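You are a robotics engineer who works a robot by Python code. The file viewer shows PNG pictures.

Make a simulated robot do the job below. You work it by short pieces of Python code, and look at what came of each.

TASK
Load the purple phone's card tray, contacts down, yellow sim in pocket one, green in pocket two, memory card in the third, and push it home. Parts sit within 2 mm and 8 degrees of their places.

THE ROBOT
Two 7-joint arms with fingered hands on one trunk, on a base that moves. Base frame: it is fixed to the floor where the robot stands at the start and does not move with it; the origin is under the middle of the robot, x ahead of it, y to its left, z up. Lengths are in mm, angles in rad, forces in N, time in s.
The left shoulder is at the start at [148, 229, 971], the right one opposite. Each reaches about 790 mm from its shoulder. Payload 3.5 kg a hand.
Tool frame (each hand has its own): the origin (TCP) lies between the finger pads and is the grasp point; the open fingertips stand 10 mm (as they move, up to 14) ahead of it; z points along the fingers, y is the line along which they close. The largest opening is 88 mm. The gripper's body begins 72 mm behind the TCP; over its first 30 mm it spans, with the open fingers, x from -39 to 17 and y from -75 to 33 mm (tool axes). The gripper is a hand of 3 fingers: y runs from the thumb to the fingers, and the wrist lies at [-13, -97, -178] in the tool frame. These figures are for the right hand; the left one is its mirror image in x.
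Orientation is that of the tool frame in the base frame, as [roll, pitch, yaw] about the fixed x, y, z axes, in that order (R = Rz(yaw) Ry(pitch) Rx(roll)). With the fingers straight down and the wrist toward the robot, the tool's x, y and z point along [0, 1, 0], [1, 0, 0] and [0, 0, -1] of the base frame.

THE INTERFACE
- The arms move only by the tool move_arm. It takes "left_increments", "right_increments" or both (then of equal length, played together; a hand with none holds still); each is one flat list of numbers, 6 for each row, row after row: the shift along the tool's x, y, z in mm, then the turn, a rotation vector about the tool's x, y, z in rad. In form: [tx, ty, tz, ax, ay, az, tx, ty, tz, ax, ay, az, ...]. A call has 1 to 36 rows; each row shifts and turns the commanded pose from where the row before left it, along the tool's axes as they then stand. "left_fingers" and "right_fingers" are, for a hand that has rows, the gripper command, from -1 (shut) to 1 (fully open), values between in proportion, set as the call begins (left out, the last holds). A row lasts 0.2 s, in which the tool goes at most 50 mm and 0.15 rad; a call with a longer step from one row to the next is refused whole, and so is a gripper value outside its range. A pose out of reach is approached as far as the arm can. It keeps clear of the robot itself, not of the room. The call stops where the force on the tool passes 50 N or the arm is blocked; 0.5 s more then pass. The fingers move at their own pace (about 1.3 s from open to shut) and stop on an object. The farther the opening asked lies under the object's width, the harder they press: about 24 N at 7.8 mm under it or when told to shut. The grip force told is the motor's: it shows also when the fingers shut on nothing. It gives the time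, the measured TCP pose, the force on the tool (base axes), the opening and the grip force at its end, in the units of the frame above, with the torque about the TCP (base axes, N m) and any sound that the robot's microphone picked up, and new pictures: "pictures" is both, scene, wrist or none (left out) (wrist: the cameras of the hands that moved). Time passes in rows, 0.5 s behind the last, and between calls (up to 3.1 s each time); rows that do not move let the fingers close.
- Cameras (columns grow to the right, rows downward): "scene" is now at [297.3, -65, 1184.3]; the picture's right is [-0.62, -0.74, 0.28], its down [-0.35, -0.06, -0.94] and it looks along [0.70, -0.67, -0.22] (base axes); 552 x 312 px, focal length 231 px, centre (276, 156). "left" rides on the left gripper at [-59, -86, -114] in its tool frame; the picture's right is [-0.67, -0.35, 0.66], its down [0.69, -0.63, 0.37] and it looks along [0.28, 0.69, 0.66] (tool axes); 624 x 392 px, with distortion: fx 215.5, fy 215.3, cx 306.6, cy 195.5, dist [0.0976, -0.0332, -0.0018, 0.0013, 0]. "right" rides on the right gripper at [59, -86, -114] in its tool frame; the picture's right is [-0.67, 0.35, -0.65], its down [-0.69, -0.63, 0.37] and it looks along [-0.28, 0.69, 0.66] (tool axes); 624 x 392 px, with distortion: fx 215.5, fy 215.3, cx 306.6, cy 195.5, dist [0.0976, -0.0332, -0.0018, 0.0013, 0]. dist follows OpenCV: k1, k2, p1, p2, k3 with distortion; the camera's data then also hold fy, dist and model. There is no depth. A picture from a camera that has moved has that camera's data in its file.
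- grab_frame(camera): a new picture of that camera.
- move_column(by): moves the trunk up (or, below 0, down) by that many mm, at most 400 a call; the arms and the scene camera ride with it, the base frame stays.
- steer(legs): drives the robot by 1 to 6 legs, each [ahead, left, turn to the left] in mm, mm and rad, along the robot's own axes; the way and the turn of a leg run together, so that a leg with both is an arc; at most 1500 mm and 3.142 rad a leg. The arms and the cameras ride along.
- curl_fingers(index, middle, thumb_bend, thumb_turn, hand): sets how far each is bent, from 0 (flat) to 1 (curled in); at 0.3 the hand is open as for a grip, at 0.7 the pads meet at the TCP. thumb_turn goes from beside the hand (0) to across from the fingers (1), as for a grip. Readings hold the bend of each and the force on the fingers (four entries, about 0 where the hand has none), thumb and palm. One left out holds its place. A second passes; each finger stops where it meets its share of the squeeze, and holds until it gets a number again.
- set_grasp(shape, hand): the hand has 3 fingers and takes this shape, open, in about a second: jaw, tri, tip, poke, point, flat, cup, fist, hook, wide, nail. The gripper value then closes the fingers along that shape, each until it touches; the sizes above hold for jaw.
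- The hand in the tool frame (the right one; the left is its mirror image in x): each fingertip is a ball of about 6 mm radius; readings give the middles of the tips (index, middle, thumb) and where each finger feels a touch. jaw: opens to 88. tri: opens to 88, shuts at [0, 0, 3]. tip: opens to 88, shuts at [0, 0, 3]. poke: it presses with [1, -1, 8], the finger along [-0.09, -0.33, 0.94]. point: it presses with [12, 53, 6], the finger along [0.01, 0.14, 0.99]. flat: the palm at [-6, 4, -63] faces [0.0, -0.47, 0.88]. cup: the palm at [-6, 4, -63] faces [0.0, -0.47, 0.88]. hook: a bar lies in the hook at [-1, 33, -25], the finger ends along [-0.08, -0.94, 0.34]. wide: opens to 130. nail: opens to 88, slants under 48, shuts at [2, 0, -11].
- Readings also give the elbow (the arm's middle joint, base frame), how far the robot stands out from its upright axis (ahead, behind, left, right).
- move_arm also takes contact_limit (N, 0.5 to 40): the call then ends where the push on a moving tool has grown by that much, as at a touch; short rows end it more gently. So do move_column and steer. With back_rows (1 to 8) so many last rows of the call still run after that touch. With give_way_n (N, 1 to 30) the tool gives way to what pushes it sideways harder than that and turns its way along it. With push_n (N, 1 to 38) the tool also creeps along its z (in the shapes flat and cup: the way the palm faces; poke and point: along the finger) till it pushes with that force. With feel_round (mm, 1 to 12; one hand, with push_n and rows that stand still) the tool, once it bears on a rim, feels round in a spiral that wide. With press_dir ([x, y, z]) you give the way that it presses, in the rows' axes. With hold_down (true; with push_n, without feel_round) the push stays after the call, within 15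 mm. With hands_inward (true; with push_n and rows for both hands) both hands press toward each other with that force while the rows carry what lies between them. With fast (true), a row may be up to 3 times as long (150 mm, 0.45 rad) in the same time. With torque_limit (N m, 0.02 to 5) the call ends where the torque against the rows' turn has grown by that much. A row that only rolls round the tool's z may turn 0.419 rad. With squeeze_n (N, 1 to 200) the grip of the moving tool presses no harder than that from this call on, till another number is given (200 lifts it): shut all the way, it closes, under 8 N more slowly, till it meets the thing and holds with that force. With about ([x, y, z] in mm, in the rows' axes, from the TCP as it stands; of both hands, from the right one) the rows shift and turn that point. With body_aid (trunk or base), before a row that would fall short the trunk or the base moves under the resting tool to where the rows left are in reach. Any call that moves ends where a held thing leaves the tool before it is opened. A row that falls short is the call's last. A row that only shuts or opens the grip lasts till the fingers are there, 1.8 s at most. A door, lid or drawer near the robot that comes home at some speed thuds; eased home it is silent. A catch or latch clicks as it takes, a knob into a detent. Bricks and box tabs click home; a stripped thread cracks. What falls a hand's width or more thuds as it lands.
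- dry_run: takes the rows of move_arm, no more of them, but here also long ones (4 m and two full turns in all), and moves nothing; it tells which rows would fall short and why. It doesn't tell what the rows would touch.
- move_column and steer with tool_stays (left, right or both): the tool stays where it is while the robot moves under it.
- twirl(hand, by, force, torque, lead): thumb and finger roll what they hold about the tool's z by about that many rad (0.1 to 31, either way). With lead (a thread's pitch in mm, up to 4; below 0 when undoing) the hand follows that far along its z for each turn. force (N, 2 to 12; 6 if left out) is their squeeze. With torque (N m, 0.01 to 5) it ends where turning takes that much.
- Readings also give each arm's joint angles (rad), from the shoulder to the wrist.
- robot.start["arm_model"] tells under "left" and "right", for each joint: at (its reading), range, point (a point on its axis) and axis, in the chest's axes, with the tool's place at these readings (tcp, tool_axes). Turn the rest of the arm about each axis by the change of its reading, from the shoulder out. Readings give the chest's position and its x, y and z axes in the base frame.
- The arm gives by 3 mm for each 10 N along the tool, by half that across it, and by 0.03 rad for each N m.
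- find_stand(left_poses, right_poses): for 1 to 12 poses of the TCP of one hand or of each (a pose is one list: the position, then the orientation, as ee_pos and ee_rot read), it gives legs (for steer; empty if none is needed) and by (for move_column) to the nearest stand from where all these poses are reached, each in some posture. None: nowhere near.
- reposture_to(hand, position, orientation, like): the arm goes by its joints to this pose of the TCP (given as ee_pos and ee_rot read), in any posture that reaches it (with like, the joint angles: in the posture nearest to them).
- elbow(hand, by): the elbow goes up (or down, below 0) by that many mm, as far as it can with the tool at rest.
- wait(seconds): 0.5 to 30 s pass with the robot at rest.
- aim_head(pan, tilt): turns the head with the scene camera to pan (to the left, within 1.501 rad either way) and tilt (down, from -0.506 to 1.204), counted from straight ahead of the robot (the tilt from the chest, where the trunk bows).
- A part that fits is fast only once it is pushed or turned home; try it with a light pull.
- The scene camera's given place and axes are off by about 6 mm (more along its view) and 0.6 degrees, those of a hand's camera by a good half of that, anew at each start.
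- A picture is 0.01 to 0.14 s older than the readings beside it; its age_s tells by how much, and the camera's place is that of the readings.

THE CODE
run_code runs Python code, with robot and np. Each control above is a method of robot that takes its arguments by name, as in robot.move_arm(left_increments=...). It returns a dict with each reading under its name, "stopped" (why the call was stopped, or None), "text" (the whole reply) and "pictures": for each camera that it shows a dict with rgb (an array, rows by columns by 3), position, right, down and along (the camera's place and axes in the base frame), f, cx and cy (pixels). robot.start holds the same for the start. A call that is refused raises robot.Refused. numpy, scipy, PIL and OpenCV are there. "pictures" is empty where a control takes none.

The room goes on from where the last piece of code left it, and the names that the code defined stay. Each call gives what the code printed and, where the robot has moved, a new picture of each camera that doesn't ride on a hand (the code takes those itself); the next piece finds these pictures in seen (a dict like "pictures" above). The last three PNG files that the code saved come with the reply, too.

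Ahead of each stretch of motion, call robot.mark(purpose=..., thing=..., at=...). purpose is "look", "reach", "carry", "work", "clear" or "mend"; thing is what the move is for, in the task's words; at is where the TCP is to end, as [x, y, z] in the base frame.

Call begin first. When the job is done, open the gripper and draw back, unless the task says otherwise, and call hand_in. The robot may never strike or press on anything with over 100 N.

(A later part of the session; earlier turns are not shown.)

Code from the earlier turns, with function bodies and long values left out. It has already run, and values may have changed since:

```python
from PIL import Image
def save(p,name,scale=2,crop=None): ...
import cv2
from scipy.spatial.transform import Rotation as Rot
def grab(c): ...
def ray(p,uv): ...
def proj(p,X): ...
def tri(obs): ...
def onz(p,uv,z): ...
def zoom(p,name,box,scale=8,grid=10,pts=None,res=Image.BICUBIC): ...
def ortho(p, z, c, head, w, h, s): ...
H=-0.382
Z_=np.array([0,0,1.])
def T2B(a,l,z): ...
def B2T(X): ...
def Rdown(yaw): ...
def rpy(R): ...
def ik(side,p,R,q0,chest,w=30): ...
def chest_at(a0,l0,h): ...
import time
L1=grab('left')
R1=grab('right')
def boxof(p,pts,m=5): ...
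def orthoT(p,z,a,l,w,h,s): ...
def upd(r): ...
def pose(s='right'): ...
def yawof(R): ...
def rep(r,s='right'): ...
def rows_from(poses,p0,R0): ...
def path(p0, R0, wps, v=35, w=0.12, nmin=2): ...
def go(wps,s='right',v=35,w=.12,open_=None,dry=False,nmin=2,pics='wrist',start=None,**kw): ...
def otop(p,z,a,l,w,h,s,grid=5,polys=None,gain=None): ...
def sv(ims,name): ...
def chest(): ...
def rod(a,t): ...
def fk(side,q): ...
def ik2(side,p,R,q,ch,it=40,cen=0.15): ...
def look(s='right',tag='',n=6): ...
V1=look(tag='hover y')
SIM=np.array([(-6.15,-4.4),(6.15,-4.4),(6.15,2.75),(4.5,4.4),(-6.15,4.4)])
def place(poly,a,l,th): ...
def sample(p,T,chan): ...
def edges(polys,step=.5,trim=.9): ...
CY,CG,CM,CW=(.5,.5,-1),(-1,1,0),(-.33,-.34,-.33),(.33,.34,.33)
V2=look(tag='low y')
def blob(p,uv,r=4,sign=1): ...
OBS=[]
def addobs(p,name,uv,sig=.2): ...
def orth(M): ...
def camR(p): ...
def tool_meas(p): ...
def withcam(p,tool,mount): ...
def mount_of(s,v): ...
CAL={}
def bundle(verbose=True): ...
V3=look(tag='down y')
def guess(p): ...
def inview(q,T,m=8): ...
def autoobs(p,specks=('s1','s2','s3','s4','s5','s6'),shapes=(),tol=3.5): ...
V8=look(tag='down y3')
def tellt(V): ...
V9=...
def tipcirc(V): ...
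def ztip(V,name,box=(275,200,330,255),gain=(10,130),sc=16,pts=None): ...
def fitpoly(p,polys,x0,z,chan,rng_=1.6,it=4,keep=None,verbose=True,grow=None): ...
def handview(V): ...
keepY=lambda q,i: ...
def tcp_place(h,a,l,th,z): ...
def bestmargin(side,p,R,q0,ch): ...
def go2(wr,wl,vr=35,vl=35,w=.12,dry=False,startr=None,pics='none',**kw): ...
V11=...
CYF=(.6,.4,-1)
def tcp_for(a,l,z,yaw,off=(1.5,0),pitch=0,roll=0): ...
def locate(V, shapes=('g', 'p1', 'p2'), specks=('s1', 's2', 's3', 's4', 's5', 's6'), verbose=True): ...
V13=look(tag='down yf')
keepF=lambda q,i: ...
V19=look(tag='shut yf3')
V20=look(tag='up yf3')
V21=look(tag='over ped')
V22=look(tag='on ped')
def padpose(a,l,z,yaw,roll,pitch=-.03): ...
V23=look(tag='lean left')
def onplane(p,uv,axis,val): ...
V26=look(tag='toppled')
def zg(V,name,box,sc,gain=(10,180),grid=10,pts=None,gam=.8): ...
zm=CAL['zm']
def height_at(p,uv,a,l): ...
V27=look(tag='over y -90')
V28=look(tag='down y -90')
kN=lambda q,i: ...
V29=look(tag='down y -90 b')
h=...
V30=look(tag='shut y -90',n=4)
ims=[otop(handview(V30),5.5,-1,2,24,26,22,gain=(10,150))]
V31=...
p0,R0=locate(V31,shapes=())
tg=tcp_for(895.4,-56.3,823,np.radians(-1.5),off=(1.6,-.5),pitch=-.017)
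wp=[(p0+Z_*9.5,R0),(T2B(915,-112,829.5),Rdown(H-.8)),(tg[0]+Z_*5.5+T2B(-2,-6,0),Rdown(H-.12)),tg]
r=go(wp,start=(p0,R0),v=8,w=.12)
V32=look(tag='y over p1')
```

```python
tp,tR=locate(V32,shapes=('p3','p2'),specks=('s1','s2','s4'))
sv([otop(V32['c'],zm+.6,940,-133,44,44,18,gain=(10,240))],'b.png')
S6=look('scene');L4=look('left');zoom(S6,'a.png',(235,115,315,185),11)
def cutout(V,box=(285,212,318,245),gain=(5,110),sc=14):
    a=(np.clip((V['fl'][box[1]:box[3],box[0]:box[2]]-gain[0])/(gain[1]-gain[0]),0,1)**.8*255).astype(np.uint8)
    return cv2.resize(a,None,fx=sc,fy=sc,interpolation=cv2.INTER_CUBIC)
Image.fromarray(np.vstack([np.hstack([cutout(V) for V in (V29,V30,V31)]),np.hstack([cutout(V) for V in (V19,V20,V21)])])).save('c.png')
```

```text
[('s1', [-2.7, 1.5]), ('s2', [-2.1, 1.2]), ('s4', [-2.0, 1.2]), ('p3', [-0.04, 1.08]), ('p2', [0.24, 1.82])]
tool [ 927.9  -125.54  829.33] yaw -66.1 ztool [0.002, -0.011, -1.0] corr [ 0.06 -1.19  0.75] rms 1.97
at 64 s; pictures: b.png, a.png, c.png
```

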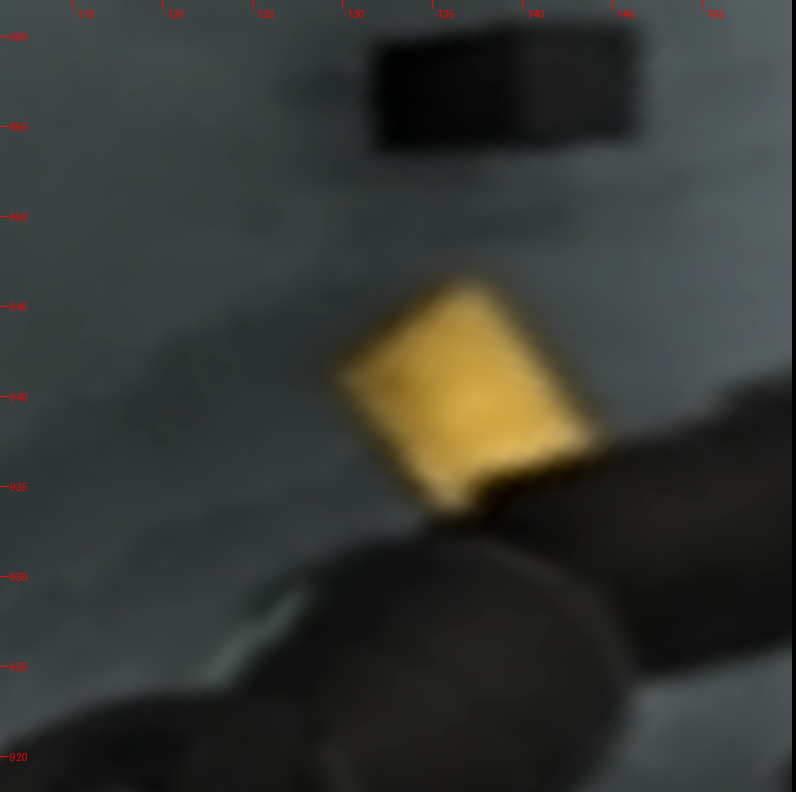

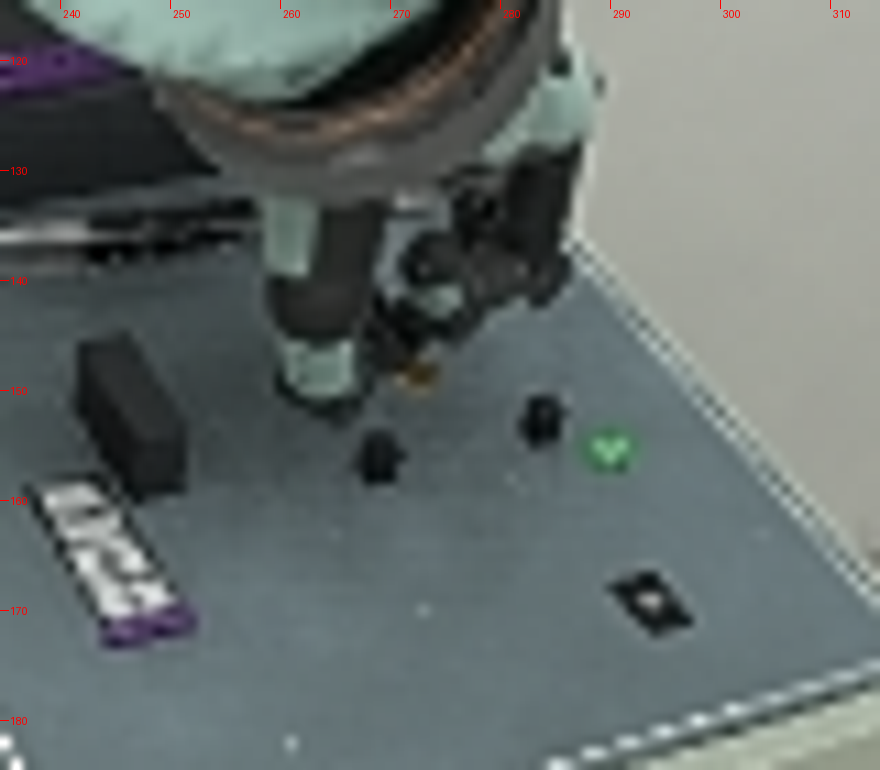

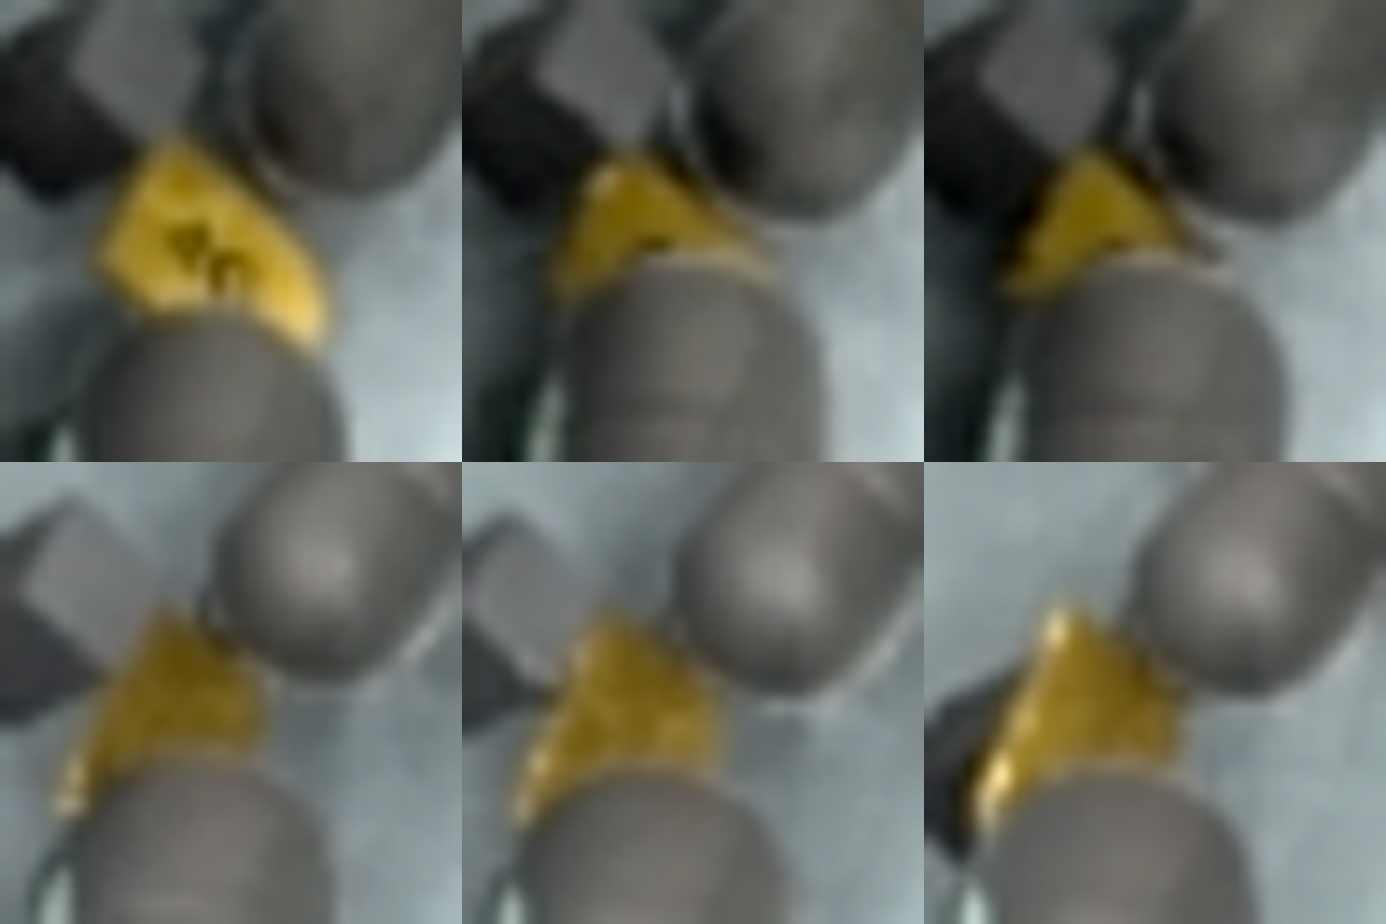

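```python
keepv=[R1,L1,V1,V2,V3,V8,V9,V11,V13,V19,V22,V23,V26,V27,V28,V31,V32]
seen_=set();new=[]
for o in OBS:
    k=(id(o[0]),o[1])
    if any(o[0] is v for v in keepv) and k not in seen_ and not(o[0] is V32 and o[1] in('p2','p3')): seen_.add(k);new.append(o)
OBS[:]=new
addobs(V27,'m',blob(V27,(362,294),4),1.)
for V,uv in ((V27,(362,294.5)),(V32,(351,297))): print(blob(V,uv,4))
OBS.pop()
t=time.time();bundle();print(time.time()-t);zm=CAL['zm']
```

```text
[362.35 292.04]
[351.25 296.  ]
rms 0.38049275140079625 zm 822.75 +- 0.27
right mount [-2.31  1.13 -0.06] [-5.76  3.44 -1.11] +- [0.33 0.43 0.5 ] [1.84 1.61 2.3 ]
left mount [ 0.53 -2.44  1.47] [7.51 2.9  3.13]
hover y tool [ 948.6  -147.25  899.58] yaw -0.22 d [0.14 0.25 0.02] [ 0.4   0.05 -0.04]
low y tool [ 956.95 -150.59  830.65] yaw 6.59 d [ 0.64  0.02 -0.03] [-0.38 -0.04 -0.49]
R1 tool [ 635.7  -313.3  1097.65] yaw -4.37 d [0.01 0.03 0.08] [ 0.22 -0.36 -0.03]
L1 tool [ 801.11   88.12 1099.09] yaw -4.37 d [-0.1   0.03 -0.07] [ 0.44  0.22 -0.42]
down y tool [ 955.55 -147.06  821.67] yaw 7.04 d [ 0.03  0.08 -0.3 ] [ 0.04 -0.41 -0.26]
down y3 tool [ 957.75 -150.42  817.87] yaw 10.77 d [ 0.28 -0.46  0.01] [-0.55 -0.32  0.3 ]
shut y2 tool [ 957.35 -150.33  817.83] yaw 10.74 d [ 0.25 -0.43 -0.04] [-0.58 -0.01  0.68]
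lifted y tool [ 958.74 -155.5   844.8 ] yaw 10.80 d [-0.36  0.69  0.24] [0.26 0.11 0.32]
down yf tool [ 960.96 -150.34  817.77] yaw 0.97 d [-0.25 -0.02  0.05] [ 0.06  0.02 -0.29]
shut yf3 tool [ 961.21 -149.36  817.74] yaw 0.95 d [ 0.51 -0.16  0.2 ] [ 0.44  0.06 -0.05]
on ped tool [ 958.65 -138.95  825.96] yaw 0.99 d [-0.7   0.29 -0.27] [ 0.14  0.13 -0.6 ]
lean left tool [ 958.95 -145.8   826.92] yaw 8.66 d [-0.02  0.3   0.27] [0.13 0.31 0.07]
toppled tool [ 936.61 -148.33  833.46] yaw 8.75 d [-0.44 -0.18 -0.51] [-0.18 -0.14 -0.08]
over y -90 tool [ 941.71 -137.93  827.71] yaw -86.21 d [ 0.1  -0.02 -0.09] [-0.07 -0.08  0.01]
down y -90 tool [ 939.68 -137.11  817.77] yaw -88.16 d [ 0.05  0.02 -0.06] [-0.03  0.03  0.27]
up y -90 tool [ 942.71 -135.84  818.21] yaw -88.15 d [-0.24 -0.03 -0.18] [-0.12 -0.35  0.36]
y over p1 tool [ 927.9  -124.67  829.38] yaw -66.14 d [ 0.06 -0.32  0.8 ] [ 0.24  0.12 -0.11]
g [ 904.81 -165.74  823.41] [0.31 0.26 0.36]
m [ 863.55 -150.02  823.48] [0.43 0.37 0.39]
p1 [895.72 -55.79 823.62] [0.35 0.4  0.38]
p2 [906.12 -55.85 823.47] [0.33 0.39 0.37]
p3 [919.58 -55.91 823.3 ] [0.34 0.38 0.39]
s1 [965.64 -70.51 822.73] [0.25 0.31 0.29]
s2 [901.5  -99.55 822.76] [0.29 0.26 0.28]
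s3 [ 902.31 -141.78  822.74] [0.29 0.22 0.28]
s4 [ 877.09 -107.39  822.76] [0.35 0.28 0.28]
s5 [854.11 -68.98 822.73] [0.42 0.41 0.28]
s6 [ 873.71 -182.43  822.75] [0.41 0.37 0.29]
y [ 956.45 -146.97  823.34] [0.32 0.23 0.39]
7.768643379211426
at 64 s; pictures: none, as the robot has not moved
```

```python
RECT=np.array([(-6.15,-4.4),(6.15,-4.4),(6.15,4.4),(-6.15,4.4)])
y6=fitpoly(V32['c'],[RECT],(938.7,-137,np.radians(-54)),zm+.6,CYF,keep=lambda q,i:q[0]<1.5,grow=.15)
tg=tcp_for(y6[0],y6[1],822.5,y6[2],off=(1.6,0),pitch=-.017);print(B2T(tg[0]))
robot.mark(purpose='mend',thing='yellow sim',at=list(tg[0]-Z_*4.7))
r=go([(tg[0]+Z_*4,tg[1]),tg],start=V32['c']['tool'],v=5,open_=13,pics='none')
V33=look(tag='over y6');tp,tR=locate(V33,shapes=(),specks=('s1','s2','s4'))
y7=fitpoly(V33['c'],[RECT],y6,zm+.6,CYF,keep=lambda q,i:q[0]<-6 or (q[1]>0 and q[0]<3),grow=.15);print('card in tool',tR.T@(T2B(y7[0],y7[1],zm)-tp))
sv([otop(V['c'],zm+.6,939,-137,24,24,24,gain=(10,g)) for V,g in ((V32,240),(V33,200))],'b.png')
```

```text
fit a 939.16 l -136.73 th -53.43 deg grow 0.15  rms 0.06 n 43/43
[ 937.88 -137.68  822.5 ]
t 65.8 stop None | T [ 936.8 -136.2  823.9] yaw -0.934 ztool [0.007, -0.014, -1.0] | F [-0.06  0.41  0.4 ] w 13.0 g 0.1
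   tips [[2.4, 12.5, -11.4], [-7.1, -2.7, -40.3], [2.0, -12.4, -11.7]] ff [0.1, 0.0, 0.0, 0.0, 0.0, 0.1] q [2.232, 1.183, -1.805, 1.789, 1.822, -1.813, 2.513]
   >> right joints allow a turn about the tool's z of: [0.873, -2.793]
[('s1', [0.2, 0.5]), ('s2', [-0.0, 0.4]), ('s4', [0.3, 0.4])]
tool [ 937.16 -137.04  823.86] yaw -53.5 ztool [0.005, -0.015, -1.0] corr [0.2  0.04 0.08] rms 0.24
fit a 939.09 l -136.80 th -54.20 deg grow 0.15  rms 0.08 n 32/32
card in tool [1.7  0.94 1.12]
at 66 s; pictures: scene, b.png
```

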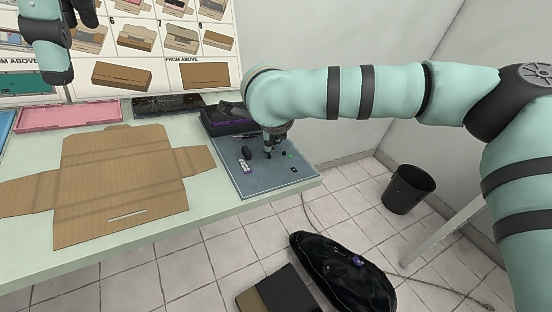

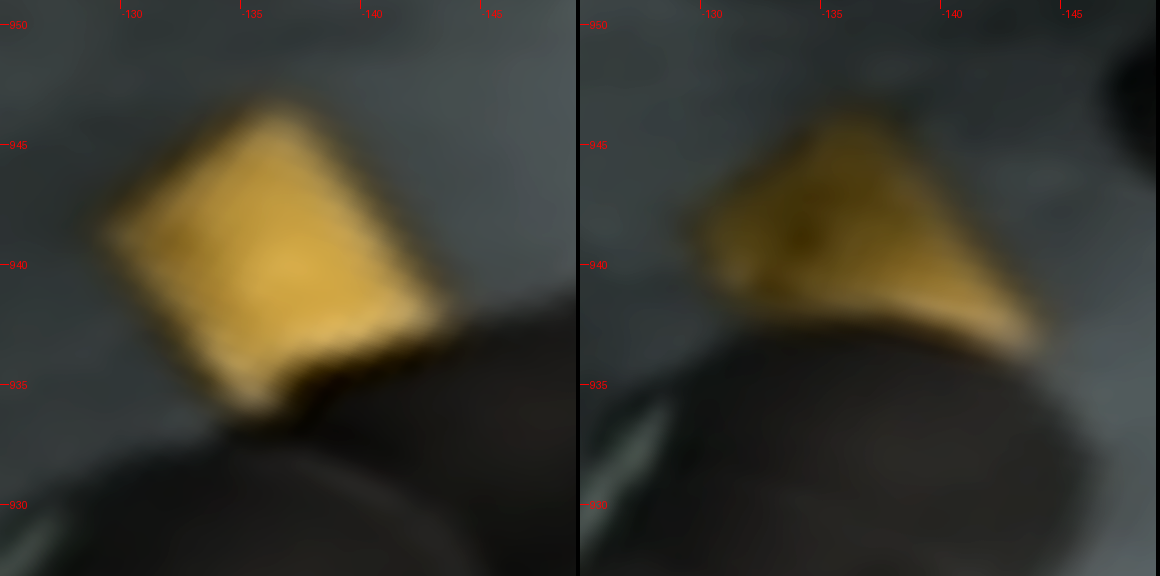

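```python
r=upd(robot.move_arm(right_increments=[0,1.0,2,0,0,0, 0,0,1.8,0,0,0]))
r=upd(robot.move_arm(right_increments=[0]*6*5,push_n=4.5));rep(r)
V34=look(tag='down y6',n=3)
h=fitpoly(handview(V34),[RECT],(0,1.7,0),5.5,CYF,keep=lambda q,i:q[0]<-6 or (q[1]>0 and q[0]<3),grow=.15)
ims=[cutout(V34,gain=(5,140))]
if abs(h[0])<2.5 and -.5<h[1]<3.5 and r['right_finger forces'][0]>.8 and r['right_finger forces'][4]>.8:
    r=upd(robot.move_arm(right_increments=[0]*6*4,right_fingers=-1,squeeze_n=5,push_n=4.5));rep(r)
    V35=look(tag='shut y6',n=4);ims.append(cutout(V35,gain=(5,140)))
    if not r['stopped']:
        r=upd(robot.move_arm(right_increments=[0,0,-.6,0,0,0, 0,0,-1.2,0,0,0, 0,0,-1.5,0,0,0],right_fingers=-1,squeeze_n=2));rep(r)
        V36=look(tag='up y6',n=4);ims.append(cutout(V36,gain=(5,140)))
sv(ims,'b.png')
```

```text
t 67.6 stop None | T [ 937.99 -138.09  822.3 ] yaw -0.935 ztool [0.004, -0.011, -1.0] | F [ 1.76 -0.37  4.  ] w 13.9 g 0.1
   tips [[2.4, 12.5, -11.4], [-7.1, -2.7, -40.3], [2.0, -12.4, -11.7]] ff [0.1, 0.0, 0.0, 0.1, 4.0, 0.0] q [2.225, 1.183, -1.803, 1.785, 1.819, -1.808, 2.51]
   >> right_touch: [-, -, [-2.1, -32.7, -9.5]]
   >> right joints allow a turn about the tool's z of: [0.873, -2.793]
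fit a -2.90 l 3.86 th -0.15 deg grow 0.15  rms 0.11 n 32/32
at 68 s; pictures: scene, b.png
```

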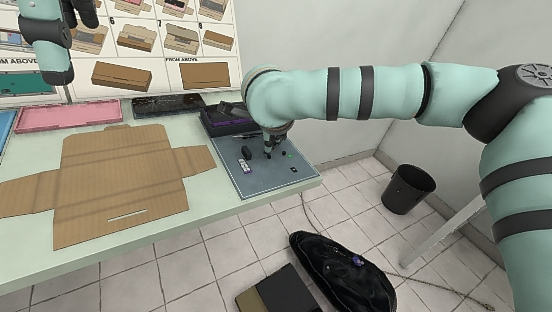

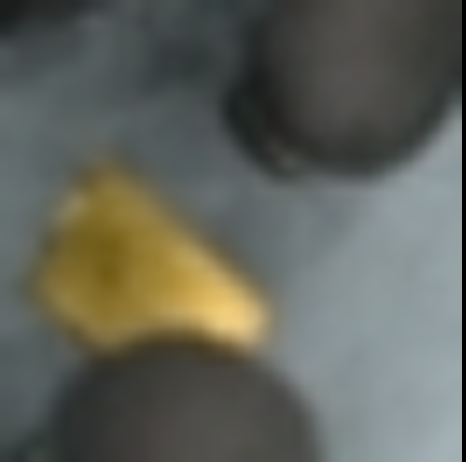

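```python
tp,tR=locate(V34,shapes=(),specks=('s1','s2','s4'))
print('touch',B2T(tp+tR@np.array([-2.1,-32.7,-9.5])))
sv([otop(V['c'],zm,912,-135,64,20,14,gain=(10,160)) for V in (V11,)],'a.png')
tg=tcp_for(y7[0],y7[1],820.5,np.radians(-62),off=(1.3,-.3),pitch=-.017)
r=go([(tg[0]+Z_*3.2,tg[1]),tg],start=(tp,tR),v=2.5,w=.07,pics='none')
r=upd(robot.move_arm(right_increments=[0]*6*6,push_n=4.5));rep(r)
V34=look(tag='down y6',n=4)
h=fitpoly(handview(V34),[RECT],(0,1.3,.14),5.5,CYF,keep=lambda q,i:q[0]<-6 or (q[1]>0 and q[0]<3),grow=.15)
sv([cutout(V34,gain=(5,140)),otop(handview(V34),5.5,-1,2,24,26,18,gain=(10,150),polys=[place(RECT,*h[:3])])],'b.png')
```

```text
[('s1', [0.9, -1.8]), ('s2', [0.5, -1.9]), ('s4', [0.5, -2.0])]
tool [ 937.25 -137.56  822.2 ] yaw -53.6 ztool [0.004, -0.011, -1.0] corr [-0.7   0.41 -0.31] rms 0.47
touch [ 916.09 -112.39  831.32]
t 68.9 stop None | T [ 937.46 -136.26  817.6 ] yaw -1.080 ztool [0.013, -0.015, -1.0] | F [-0.89 -0.47  0.3 ] w 14.0 g 0.1
   tips [[2.4, 12.5, -11.4], [-7.1, -2.7, -40.3], [1.7, -13.2, -10.9]] ff [0.1, 0.1, 0.1, 0.1, 0.3, 0.0] q [2.251, 1.127, -1.848, 1.738, 1.899, -1.873, 2.67]
   >> right joints allow a turn about the tool's z of: [0.873, -2.967]
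t 70.4 stop None | T [ 937.71 -137.13  817.2 ] yaw -1.080 ztool [0.016, -0.018, -1.0] | F [-0.8  -0.43  5.2 ] w 13.9 g 0.0
   tips [[2.3, 12.0, -10.5], [-7.1, -2.7, -40.3], [2.5, -13.6, -11.9]] ff [3.1, 0.1, 0.0, 0.0, 1.5, 0.1] q [2.246, 1.126, -1.848, 1.737, 1.892, -1.869, 2.67]
   >> right_touch: [[5.4, 8.4, -5.3], -, [1.3, -11.9, -5.1]]
   >> right joints allow a turn about the tool's z of: [0.873, -2.967]
fit a 0.71 l 0.66 th 7.95 deg grow 0.15  rms 0.11 n 32/32
at 70 s; pictures: scene, a.png, b.png
```

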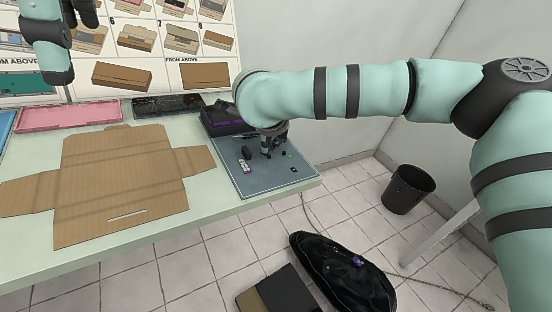

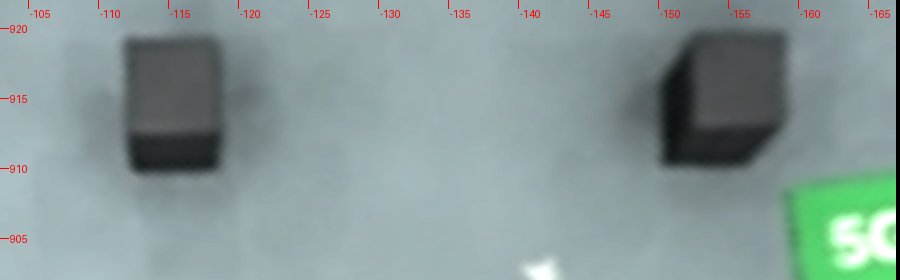

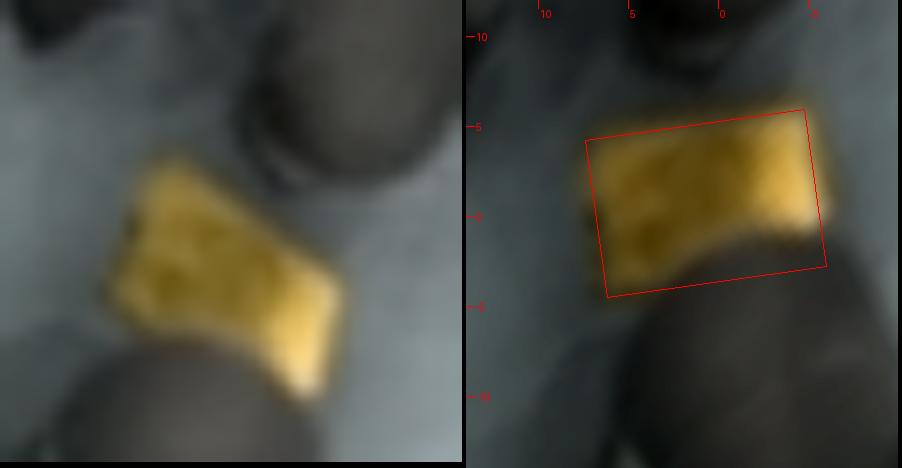

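```python
r=upd(robot.move_arm(right_increments=[0]*6*4,right_fingers=-1,squeeze_n=5,push_n=4.5));rep(r)
V35=look(tag='shut y6',n=4);ims=[cutout(V35,gain=(5,140))]
if not r['stopped']:
    r=upd(robot.move_arm(right_increments=[0,0,-.4,0,0,0, 0,0,-1.2,0,0,0, 0,0,-1.7,0,0,0],right_fingers=-1,squeeze_n=2));rep(r)
    V36=look(tag='up y6',n=4);ims.append(cutout(V36,gain=(5,140)))
sv(ims,'b.png')
```

```text
t 71.7 stop None | T [ 937.41 -137.46  817.1 ] yaw -1.080 ztool [0.016, -0.018, -1.0] | F [ 0.58 -1.17  3.  ] w 5.7 g 4.9
   tips [[4.8, 6.7, -11.0], [-7.1, -3.1, -44.1], [2.1, -10.4, -11.9]] ff [6.2, 0.0, 0.0, 0.1, 5.3, 0.1] q [2.248, 1.127, -1.848, 1.738, 1.894, -1.869, 2.67]
   >> right_touch: [[2.1, 4.1, -5.4], -, [-1.1, -6.6, -5.1]]
   >> right joints allow a turn about the tool's z of: [0.873, -2.967]
t 72.8 stop None | T [ 939.06 -136.48  818.7 ] yaw -1.079 ztool [0.015, -0.018, -1.0] | F [ 0.39 -0.17 -1.  ] w 3.0 g 2.3
   tips [[3.1, 7.2, -9.3], [-7.1, -3.1, -44.1], [2.0, -9.9, -10.6]] ff [1.8, 0.0, 0.0, 0.0, 1.6, 0.0] q [2.251, 1.126, -1.848, 1.737, 1.901, -1.873, 2.669]
   >> right_touch: [[-1.1, 2.9, -5.0], -, [-0.4, -6.1, -5.2]]
   >> right joints allow a turn about the tool's z of: [0.873, -2.967]
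at 73 s; pictures: scene, b.png
```

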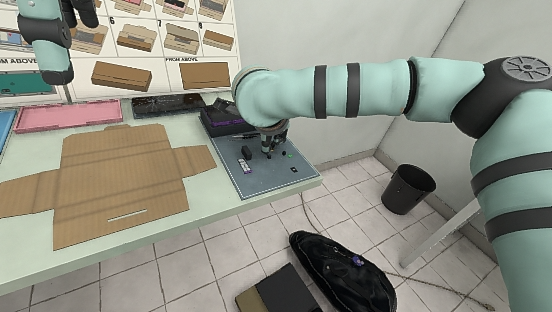

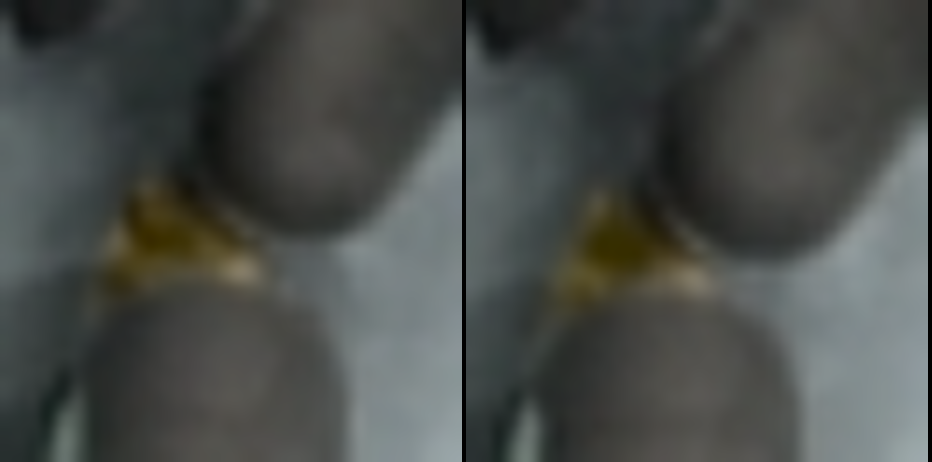

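```python
def tip2d(over,mu_b=.6,mu_m=.8,drop=.4,T=.45):
    L,t,Hh=12.3,.67,8.;g=9810;dt=2e-5;I=(L*L+t*t)/12;k=1/(.0012**2);c=2*np.sqrt(k)
    x,z,th=over,Hh+t/2+drop,0.;vx=vz=w=0.
    import math
    for i in range(int(T/dt)):
        cs,sn=math.cos(th),math.sin(th);fx=0;fz=-g;tq=0;C=[]
        for lx,lz in((L/2,-t/2),(L/2,t/2),(-L/2,-t/2),(-L/2,t/2)):
            rx,rz=cs*lx-sn*lz,sn*lx+cs*lz
            if z+rz<0: C.append((rx,rz,0,1,-(z+rz),mu_m))
            elif -6<x+rx<0 and Hh-.3<z+rz<Hh: C.append((rx,rz,0,1,Hh-z-rz,mu_b))
        for ex in (0,-6):
            rx,rz=ex-x,Hh-z;lx,lz=cs*rx+sn*rz,-sn*rx+cs*rz
            if abs(lx)<L/2 and -t/2<lz<t/2: C.append((rx,rz,-sn,cs,lz+t/2,mu_b))
        for rx,rz,nx,nz,d,mu in C:
            ux,uz=vx-w*rz,vz+w*rx;vn=ux*nx+uz*nz;vt=-ux*nz+uz*nx;fn=max(0,k*d-c*vn);ft=max(-mu*fn,min(mu*fn,-8000*vt))
            Fx,Fz=fn*nx-ft*nz,fn*nz+ft*nx;fx+=Fx;fz+=Fz;tq+=rx*Fz-rz*Fx
        vx+=fx*dt;vz+=fz*dt;w+=tq/I*dt;x+=vx*dt;z+=vz*dt;th+=w*dt
    return round(-np.degrees(th)),round(x,1),round(z,1)
for mb,mm in((.4,.8),(.8,.8),(1,1),(.5,.5)): print(mb,mm,[(o,tip2d(o,mb,mm)) for o in (.2,.5,1,1.5,2.5)])
h=fitpoly(handview(V36),[RECT],(-1,.7,.08),5.5,CYF,keep=lambda q,i:(q[0]<-6 and q[1]>-2) or (q[1]>0 and q[0]<2),grow=.05,rng_=1.2)
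sv([otop(handview(V),5.5,-1,2,24,26,22,gain=(10,120),polys=[place(RECT,*h[:3])]) for V in (V35,V36)],'b.png')
```

```text
0.4 0.8 [(0.2, (65, np.float64(1.4), np.float64(5.7))), (0.5, (68, np.float64(1.2), np.float64(5.8))), (1, (67, np.float64(1.3), np.float64(5.8))), (1.5, (63, np.float64(1.6), np.float64(5.6))), (2.5, (54, np.float64(2.4), np.float64(5.2)))]
0.8 0.8 [(0.2, (180, np.float64(9.0), np.float64(0.3))), (0.5, (180, np.float64(8.7), np.float64(0.3))), (1, (76, np.float64(0.8), np.float64(6.0))), (1.5, (69, np.float64(1.2), np.float64(5.9))), (2.5, (57, np.float64(2.1), np.float64(5.3)))]
1 1 [(0.2, (180, np.float64(8.4), np.float64(0.3))), (0.5, (180, np.float64(8.1), np.float64(0.3))), (1, (180, np.float64(8.7), np.float64(0.3))), (1.5, (71, np.float64(1.0), np.float64(5.9))), (2.5, (58, np.float64(2.0), np.float64(5.4)))]
0.5 0.5 [(0.2, (69, np.float64(1.2), np.float64(5.8))), (0.5, (71, np.float64(1.0), np.float64(5.9))), (1, (70, np.float64(1.1), np.float64(5.9))), (1.5, (65, np.float64(1.4), np.float64(5.7))), (2.5, (55, np.float64(2.3), np.float64(5.2)))]
fit a -2.11 l 1.33 th 10.85 deg grow 0.05  rms 0.22 n 27/27
at 73 s; pictures: b.png
```

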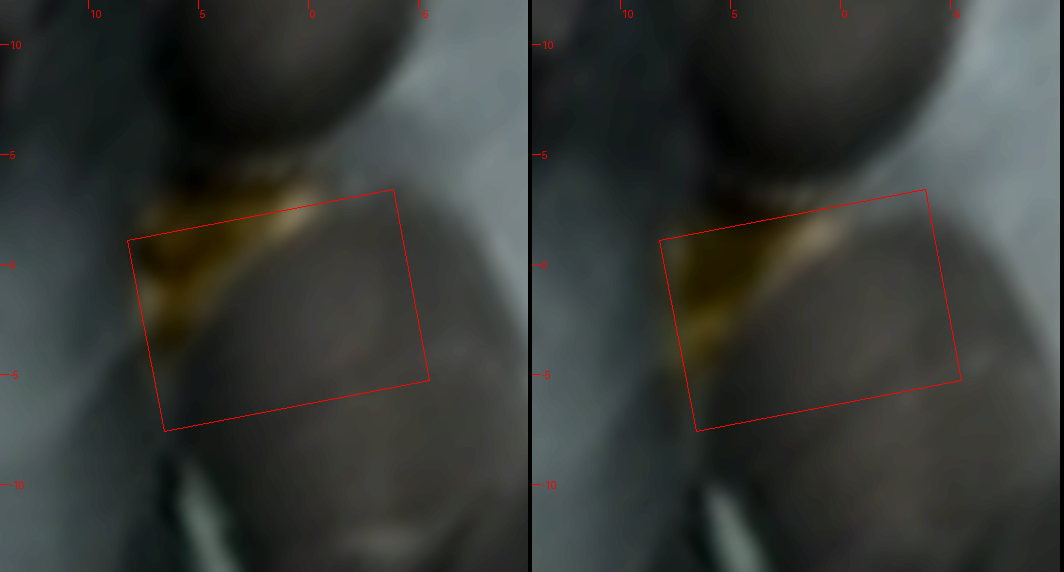

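```python
p0,R0=locate(V36,shapes=(),specks=('s1','s2','s4'))
tg=tcp_for(953.0,-135.2,827.0,np.radians(-88),off=(1.5,-1.7),pitch=-.017)
robot.mark(purpose='mend',thing='yellow sim',at=list(tg[0]))
r=go([(p0+Z_*8.5,R0),(tg[0]+Z_*1.5+T2B(-5,0,0),Rdown(H+np.radians(-80))),tg],start=(p0,R0),v=4.5,w=.1)
V37=look(tag='y at edge');tp,tR=locate(V37,shapes=(),specks=('s1','s2','s4'));print('card',B2T(tp+tR@np.array([1.5,-1.7,-4.9])))
sv([cutout(V,gain=(5,140)) for V in (V36,V37)],'b.png');ztip(V37,'a.png',gain=(5,140))
```

```text
[('s1', [-0.7, -0.8]), ('s2', [-0.3, -0.5]), ('s4', [-0.2, -0.2])]
tool [ 938.58 -136.08  819.05] yaw -61.7 ztool [0.015, -0.017, -1.0] corr [-0.35 -0.2  -0.24] rms 0.28
t 74.7 stop stopped in row 8 (right hand): the held thing left the tool; the commanded pose is now the measured one | T [ 942.74 -137.05  830.1 ] yaw -1.328 ztool [-0.003, 0.001, -1.0] | F [-0.3  0.2 -0.3] w 0.1 g 2.1
   tips [[3.5, 3.4, -10.2], [-7.5, -3.1, -39.9], [2.0, -6.3, -10.7]] ff [0.0, 0.0, 0.0, 0.0, 0.0, 0.0] q [2.307, 1.031, -1.918, 1.576, 2.121, -1.977, 2.841]
   >> right joints allow a turn about the tool's z of: [0.524, -3.142]
   >> stopped in row 8 (right hand): the held thing left the tool; the commanded pose is now the measured one
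[('s1', [0.2, 1.8]), ('s2', [0.5, 1.4]), ('s4', [0.6, 1.5])]
tool [ 943.51 -137.54  829.35] yaw -76.1 ztool [-0.004, 0.001, -1.0] corr [ 0.65 -0.37 -0.15] rms 0.43
card [ 944.58 -135.54  834.25]
at 75 s; pictures: scene, b.png, a.png
```

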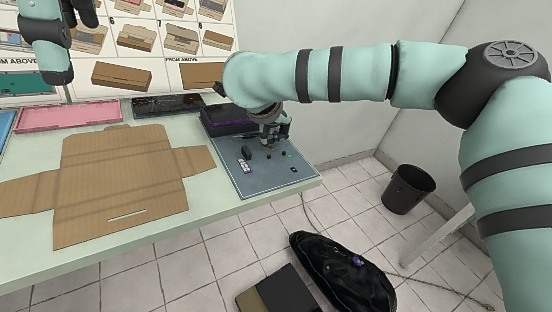

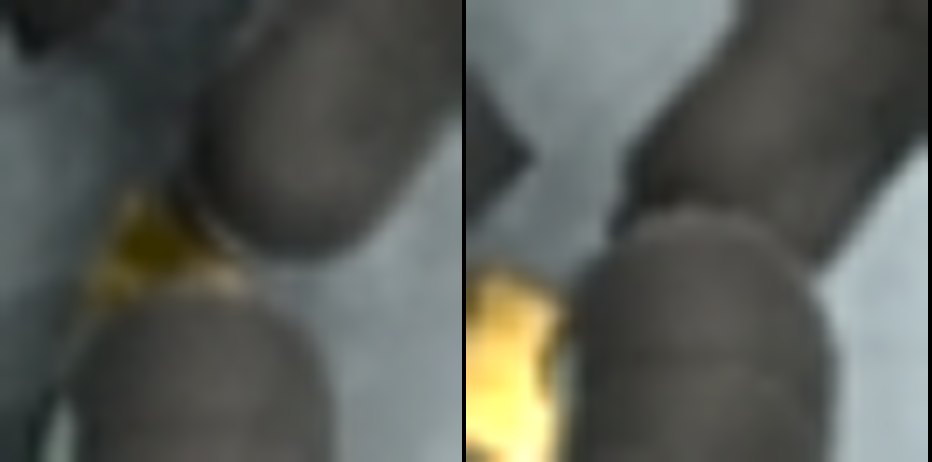

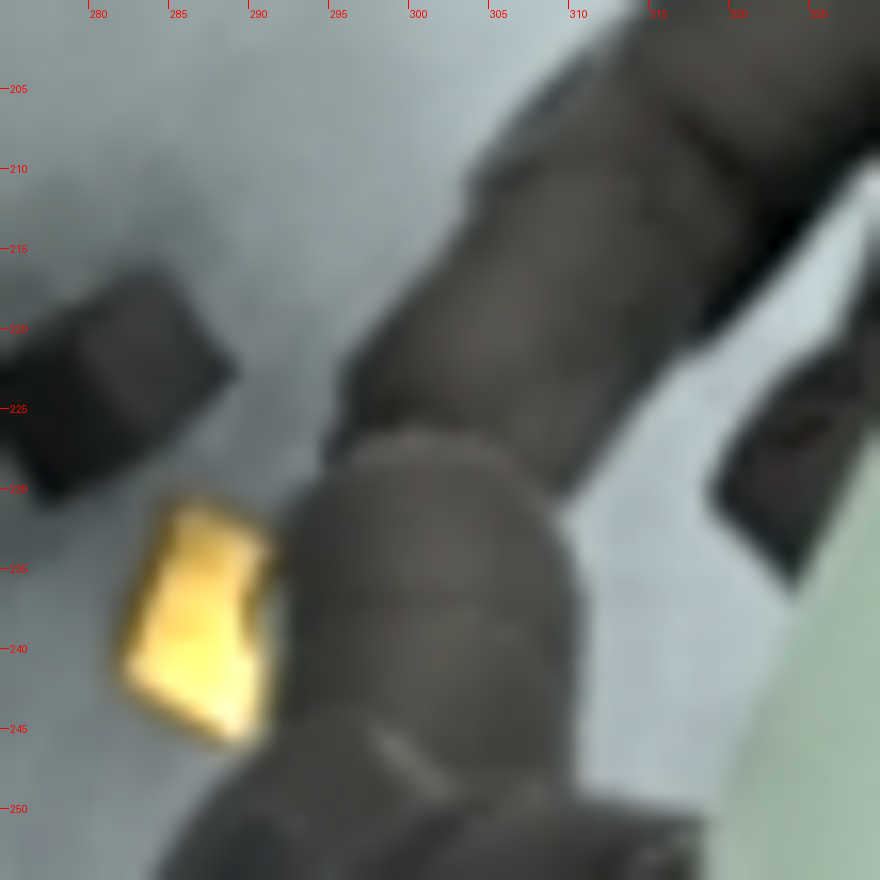

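```python
y8=fitpoly(V37['c'],[RECT],(941.5,-136.5,np.radians(-70)),zm+.6,CYF,keep=lambda q,i:q[0]<-1,grow=.2,rng_=2.5,it=6)
BL={'P1':(956.7,-135.2),'P2':(912.9,-115.3),'P3':(913.1,-153.4)}
def sq(c,h=3): return np.array([(c[0]+i*h,c[1]+j*h) for i,j in((1,1),(1,-1),(-1,-1),(-1,1))])
sv([otop(V37['c'],zm+.6,944,-136,32,32,24,gain=(10,250),polys=[place(RECT,*y8[:3]),sq(BL['P1'])])],'b.png')
```

```text
fit a 942.31 l -136.55 th -65.71 deg grow 0.20  rms 0.11 n 32/33
at 75 s; pictures: b.png
```

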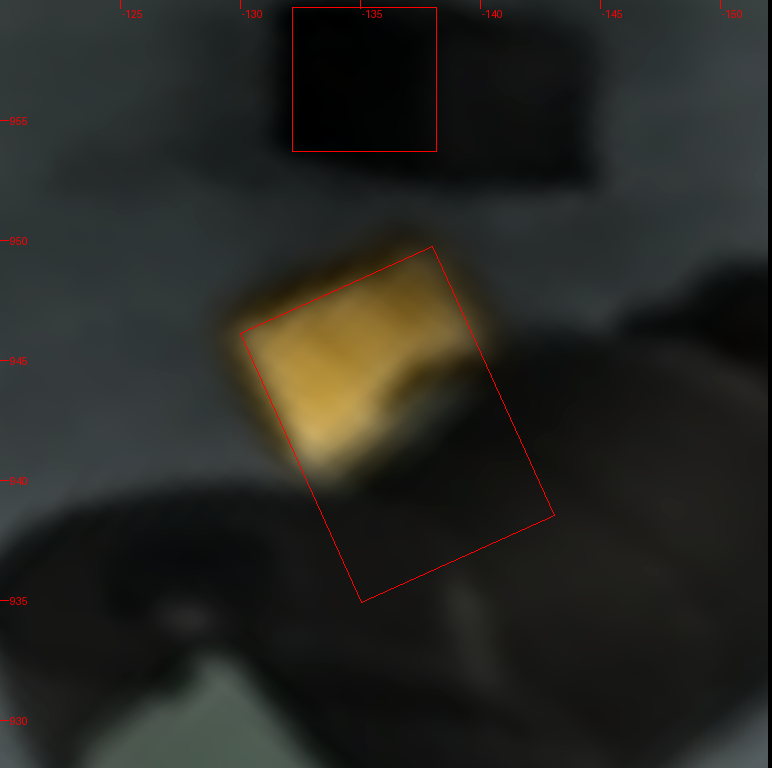

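```python
PN=np.array([-.9,-1.0,-5.2])
def nailpose(a,l,z,yaw,roll=np.radians(20),pitch=-.017,pn=PN):
    R=Rdown(H+yaw)@Rot.from_rotvec([pitch,0,0]).as_matrix()@Rot.from_rotvec([0,roll,0]).as_matrix()
    return T2B(a,l,z)-R@pn,R
tg=nailpose(y8[0],y8[1],zm+4,y8[2]-np.radians(1))
wp=[(tg[0]+Z_*6,nailpose(0,0,0,y8[2]-.08,.17)[1]),tg]
go(wp,dry=True,start=V37['c']['tool'],v=5,w=.1)
robot.mark(purpose='mend',thing='yellow sim',at=list(tg[0]-Z_*4))
r=go(wp,start=V37['c']['tool'],v=5,w=.1,open_=12,pics='none')
V38=look(tag='over y8');tp,tR=locate(V38,shapes=(),specks=('s1','s2','s4'));print('PN',B2T(tp+tR@PN))
y9=fitpoly(V38['c'],[RECT],y8,zm+.6,CYF,keep=lambda q,i:q[0]<-6 or (q[1]>0 and q[0]<3),grow=.15)
sv([otop(V38['c'],zm+.6,942,-137,24,24,24,gain=(10,200),polys=[place(RECT,*y9[:3])]),cutout(V38,gain=(5,200),box=(280,212,318,250))],'b.png')
```

```text
6 every row is in reach
right fingertips at the last pose, as now bent (base frame): [[827.0, -482.0, 833.0], [807.0, -475.0, 857.0], [825.0, -472.0, 833.0]]
t 76.2 stop None | T [ 945.75 -135.95  822.  ] yaw -1.167 ztool [0.324, 0.117, -0.939] | F [ 0.04 -0.09 -0.4 ] w 11.3 g 0.1
   tips [[2.0, 12.5, -10.8], [-7.5, -3.1, -39.9], [1.7, -12.6, -11.6]] ff [0.1, 0.0, 0.0, 0.0, 0.1, 0.0] q [2.225, 1.253, -1.84, 1.927, 1.609, -1.695, 2.948]
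   >> right joints allow a turn about the tool's z of: [0.0, -1.571]
[('s1', [-1.1, 0.4]), ('s2', [-0.9, 0.5]), ('s4', [-0.8, 0.6])]
tool [ 945.27 -136.31  821.39] yaw -66.9 ztool [0.322, 0.117, -0.939] corr [-0.14 -0.44  0.13] rms 0.26
PN [ 942.42 -136.34  825.95]
fit a 942.66 l -136.52 th -61.68 deg grow 0.15  rms 0.18 n 31/32
at 76 s; pictures: scene, b.png
```

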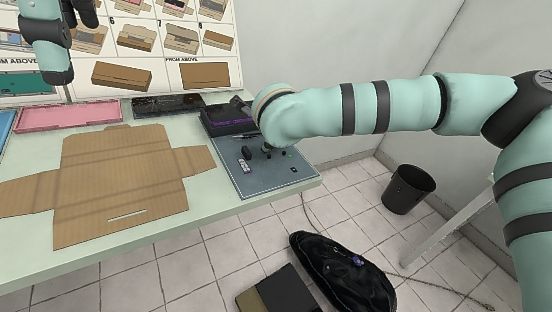

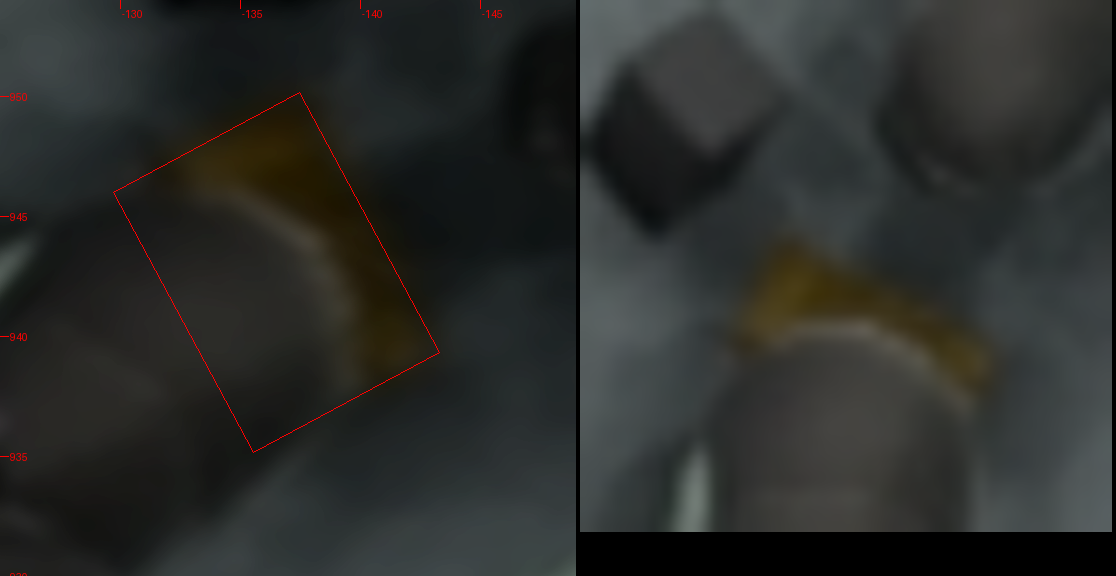

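```python
def wmove(ds,s='right'):
    p0,R0=pose(s);out=[]
    for d in ds: out+=list(R0.T@T2B(*d))+[0,0,0]
    return [float(x) for x in out]
def downdir(): return [float(x) for x in pose()[1].T@(-Z_)]
r=upd(robot.move_arm(right_increments=wmove([(0,0,-1.2)])+[0]*6*6,push_n=4.5,press_dir=downdir()));rep(r)
V39=look(tag='down y8',n=4);tp,tR=locate(V39,shapes=(),specks=('s1','s2','s4'));print('PN',B2T(tp+tR@PN))
sv([cutout(V39,gain=(5,140),box=(280,212,318,250))],'b.png')
```

```text
t 77.8 stop None | T [ 944.2 -135.6  818.2] yaw -1.167 ztool [0.323, 0.118, -0.939] | F [ 0.22 -0.02  3.4 ] w 12.8 g 0.1
   tips [[2.0, 12.5, -10.8], [-7.5, -3.1, -39.9], [2.3, -12.0, -11.6]] ff [0.1, 0.0, 0.0, 0.0, 4.0, 0.1] q [2.217, 1.246, -1.84, 1.923, 1.602, -1.688, 2.95]
   >> right_touch: [-, -, [-1.4, -14.0, -5.8]]
   >> right joints allow a turn about the tool's z of: [0.0, -1.571]
[('s1', [1.6, 1.1]), ('s2', [1.7, 1.1]), ('s4', [1.9, 1.2])]
tool [ 945.47 -135.3   818.02] yaw -66.9 ztool [0.322, 0.117, -0.94] corr [ 0.9   0.27 -0.16] rms 0.52
PN [ 942.63 -135.33  822.58]
at 78 s; pictures: scene, b.png
```

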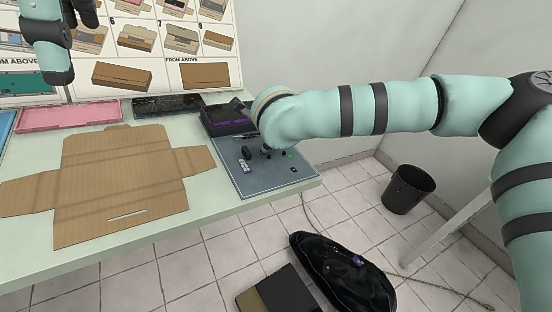

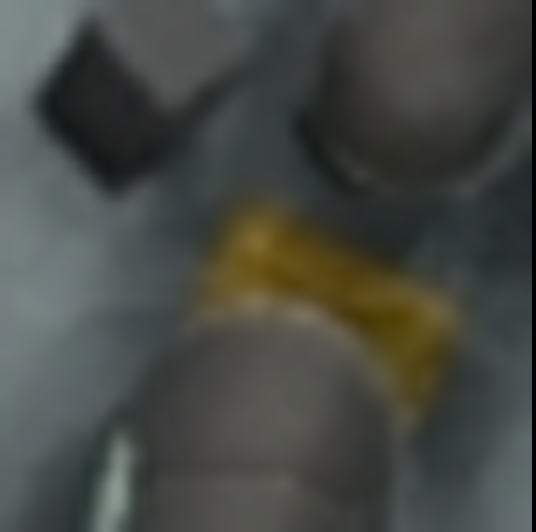

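```python
tg=nailpose(y9[0],y9[1],zm+.3,np.radians(-66.5),pitch=.045)
r=go([(tg[0]+Z_*.8,tg[1])],start=(tp,tR),v=3,w=.05,pics='none')
r=upd(robot.move_arm(right_increments=[0]*6*5,push_n=4.5,press_dir=downdir()));rep(r)
V40=look(tag='down y8b',n=4);tp,tR=locate(V40,shapes=(),specks=('s1','s2','s4'));print('PN',B2T(tp+tR@PN))
sv([cutout(V40,gain=(5,140),box=(280,212,318,250))],'b.png')
```

```text
t 79.0 stop None | T [ 945.34 -134.39  819.3 ] yaw -1.160 ztool [0.301, 0.176, -0.937] | F [2.34 0.08 4.2 ] w 12.9 g 0.1
   tips [[1.4, 12.0, -11.0], [-7.5, -3.1, -39.9], [2.3, -13.4, -11.5]] ff [1.4, 0.0, 0.1, 0.0, 2.8, 0.1] q [2.203, 1.281, -1.813, 1.916, 1.621, -1.63, 2.889]
   >> right_touch: [[-2.6, 15.0, -6.0], -, [-0.5, -7.9, -4.7]]
   >> right joints allow a turn about the tool's z of: [0.175, -1.396]
t 80.4 stop None | T [ 945.37 -134.48  819.5 ] yaw -1.158 ztool [0.303, 0.176, -0.937] | F [-0.37  0.39  3.4 ] w 12.5 g 0.0
   tips [[2.4, 12.2, -10.3], [-7.5, -3.1, -39.9], [1.4, -13.3, -12.0]] ff [4.5, 0.0, 0.0, 0.0, 0.1, 0.1] q [2.203, 1.279, -1.813, 1.916, 1.621, -1.632, 2.889]
   >> right_touch: [[-1.9, 15.2, -6.6], -, -]
   >> right joints allow a turn about the tool's z of: [0.175, -1.396]
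[('s1', [-1.4, -0.5]), ('s2', [-0.0, -0.0]), ('s4', [0.4, 0.3])]
tool [ 944.51 -135.84  818.82] yaw -66.3 ztool [0.302, 0.176, -0.937] corr [-0.22 -0.39 -1.  ] rms 0.64
PN [ 941.76 -136.16  823.42]
at 80 s; pictures: scene, b.png
```

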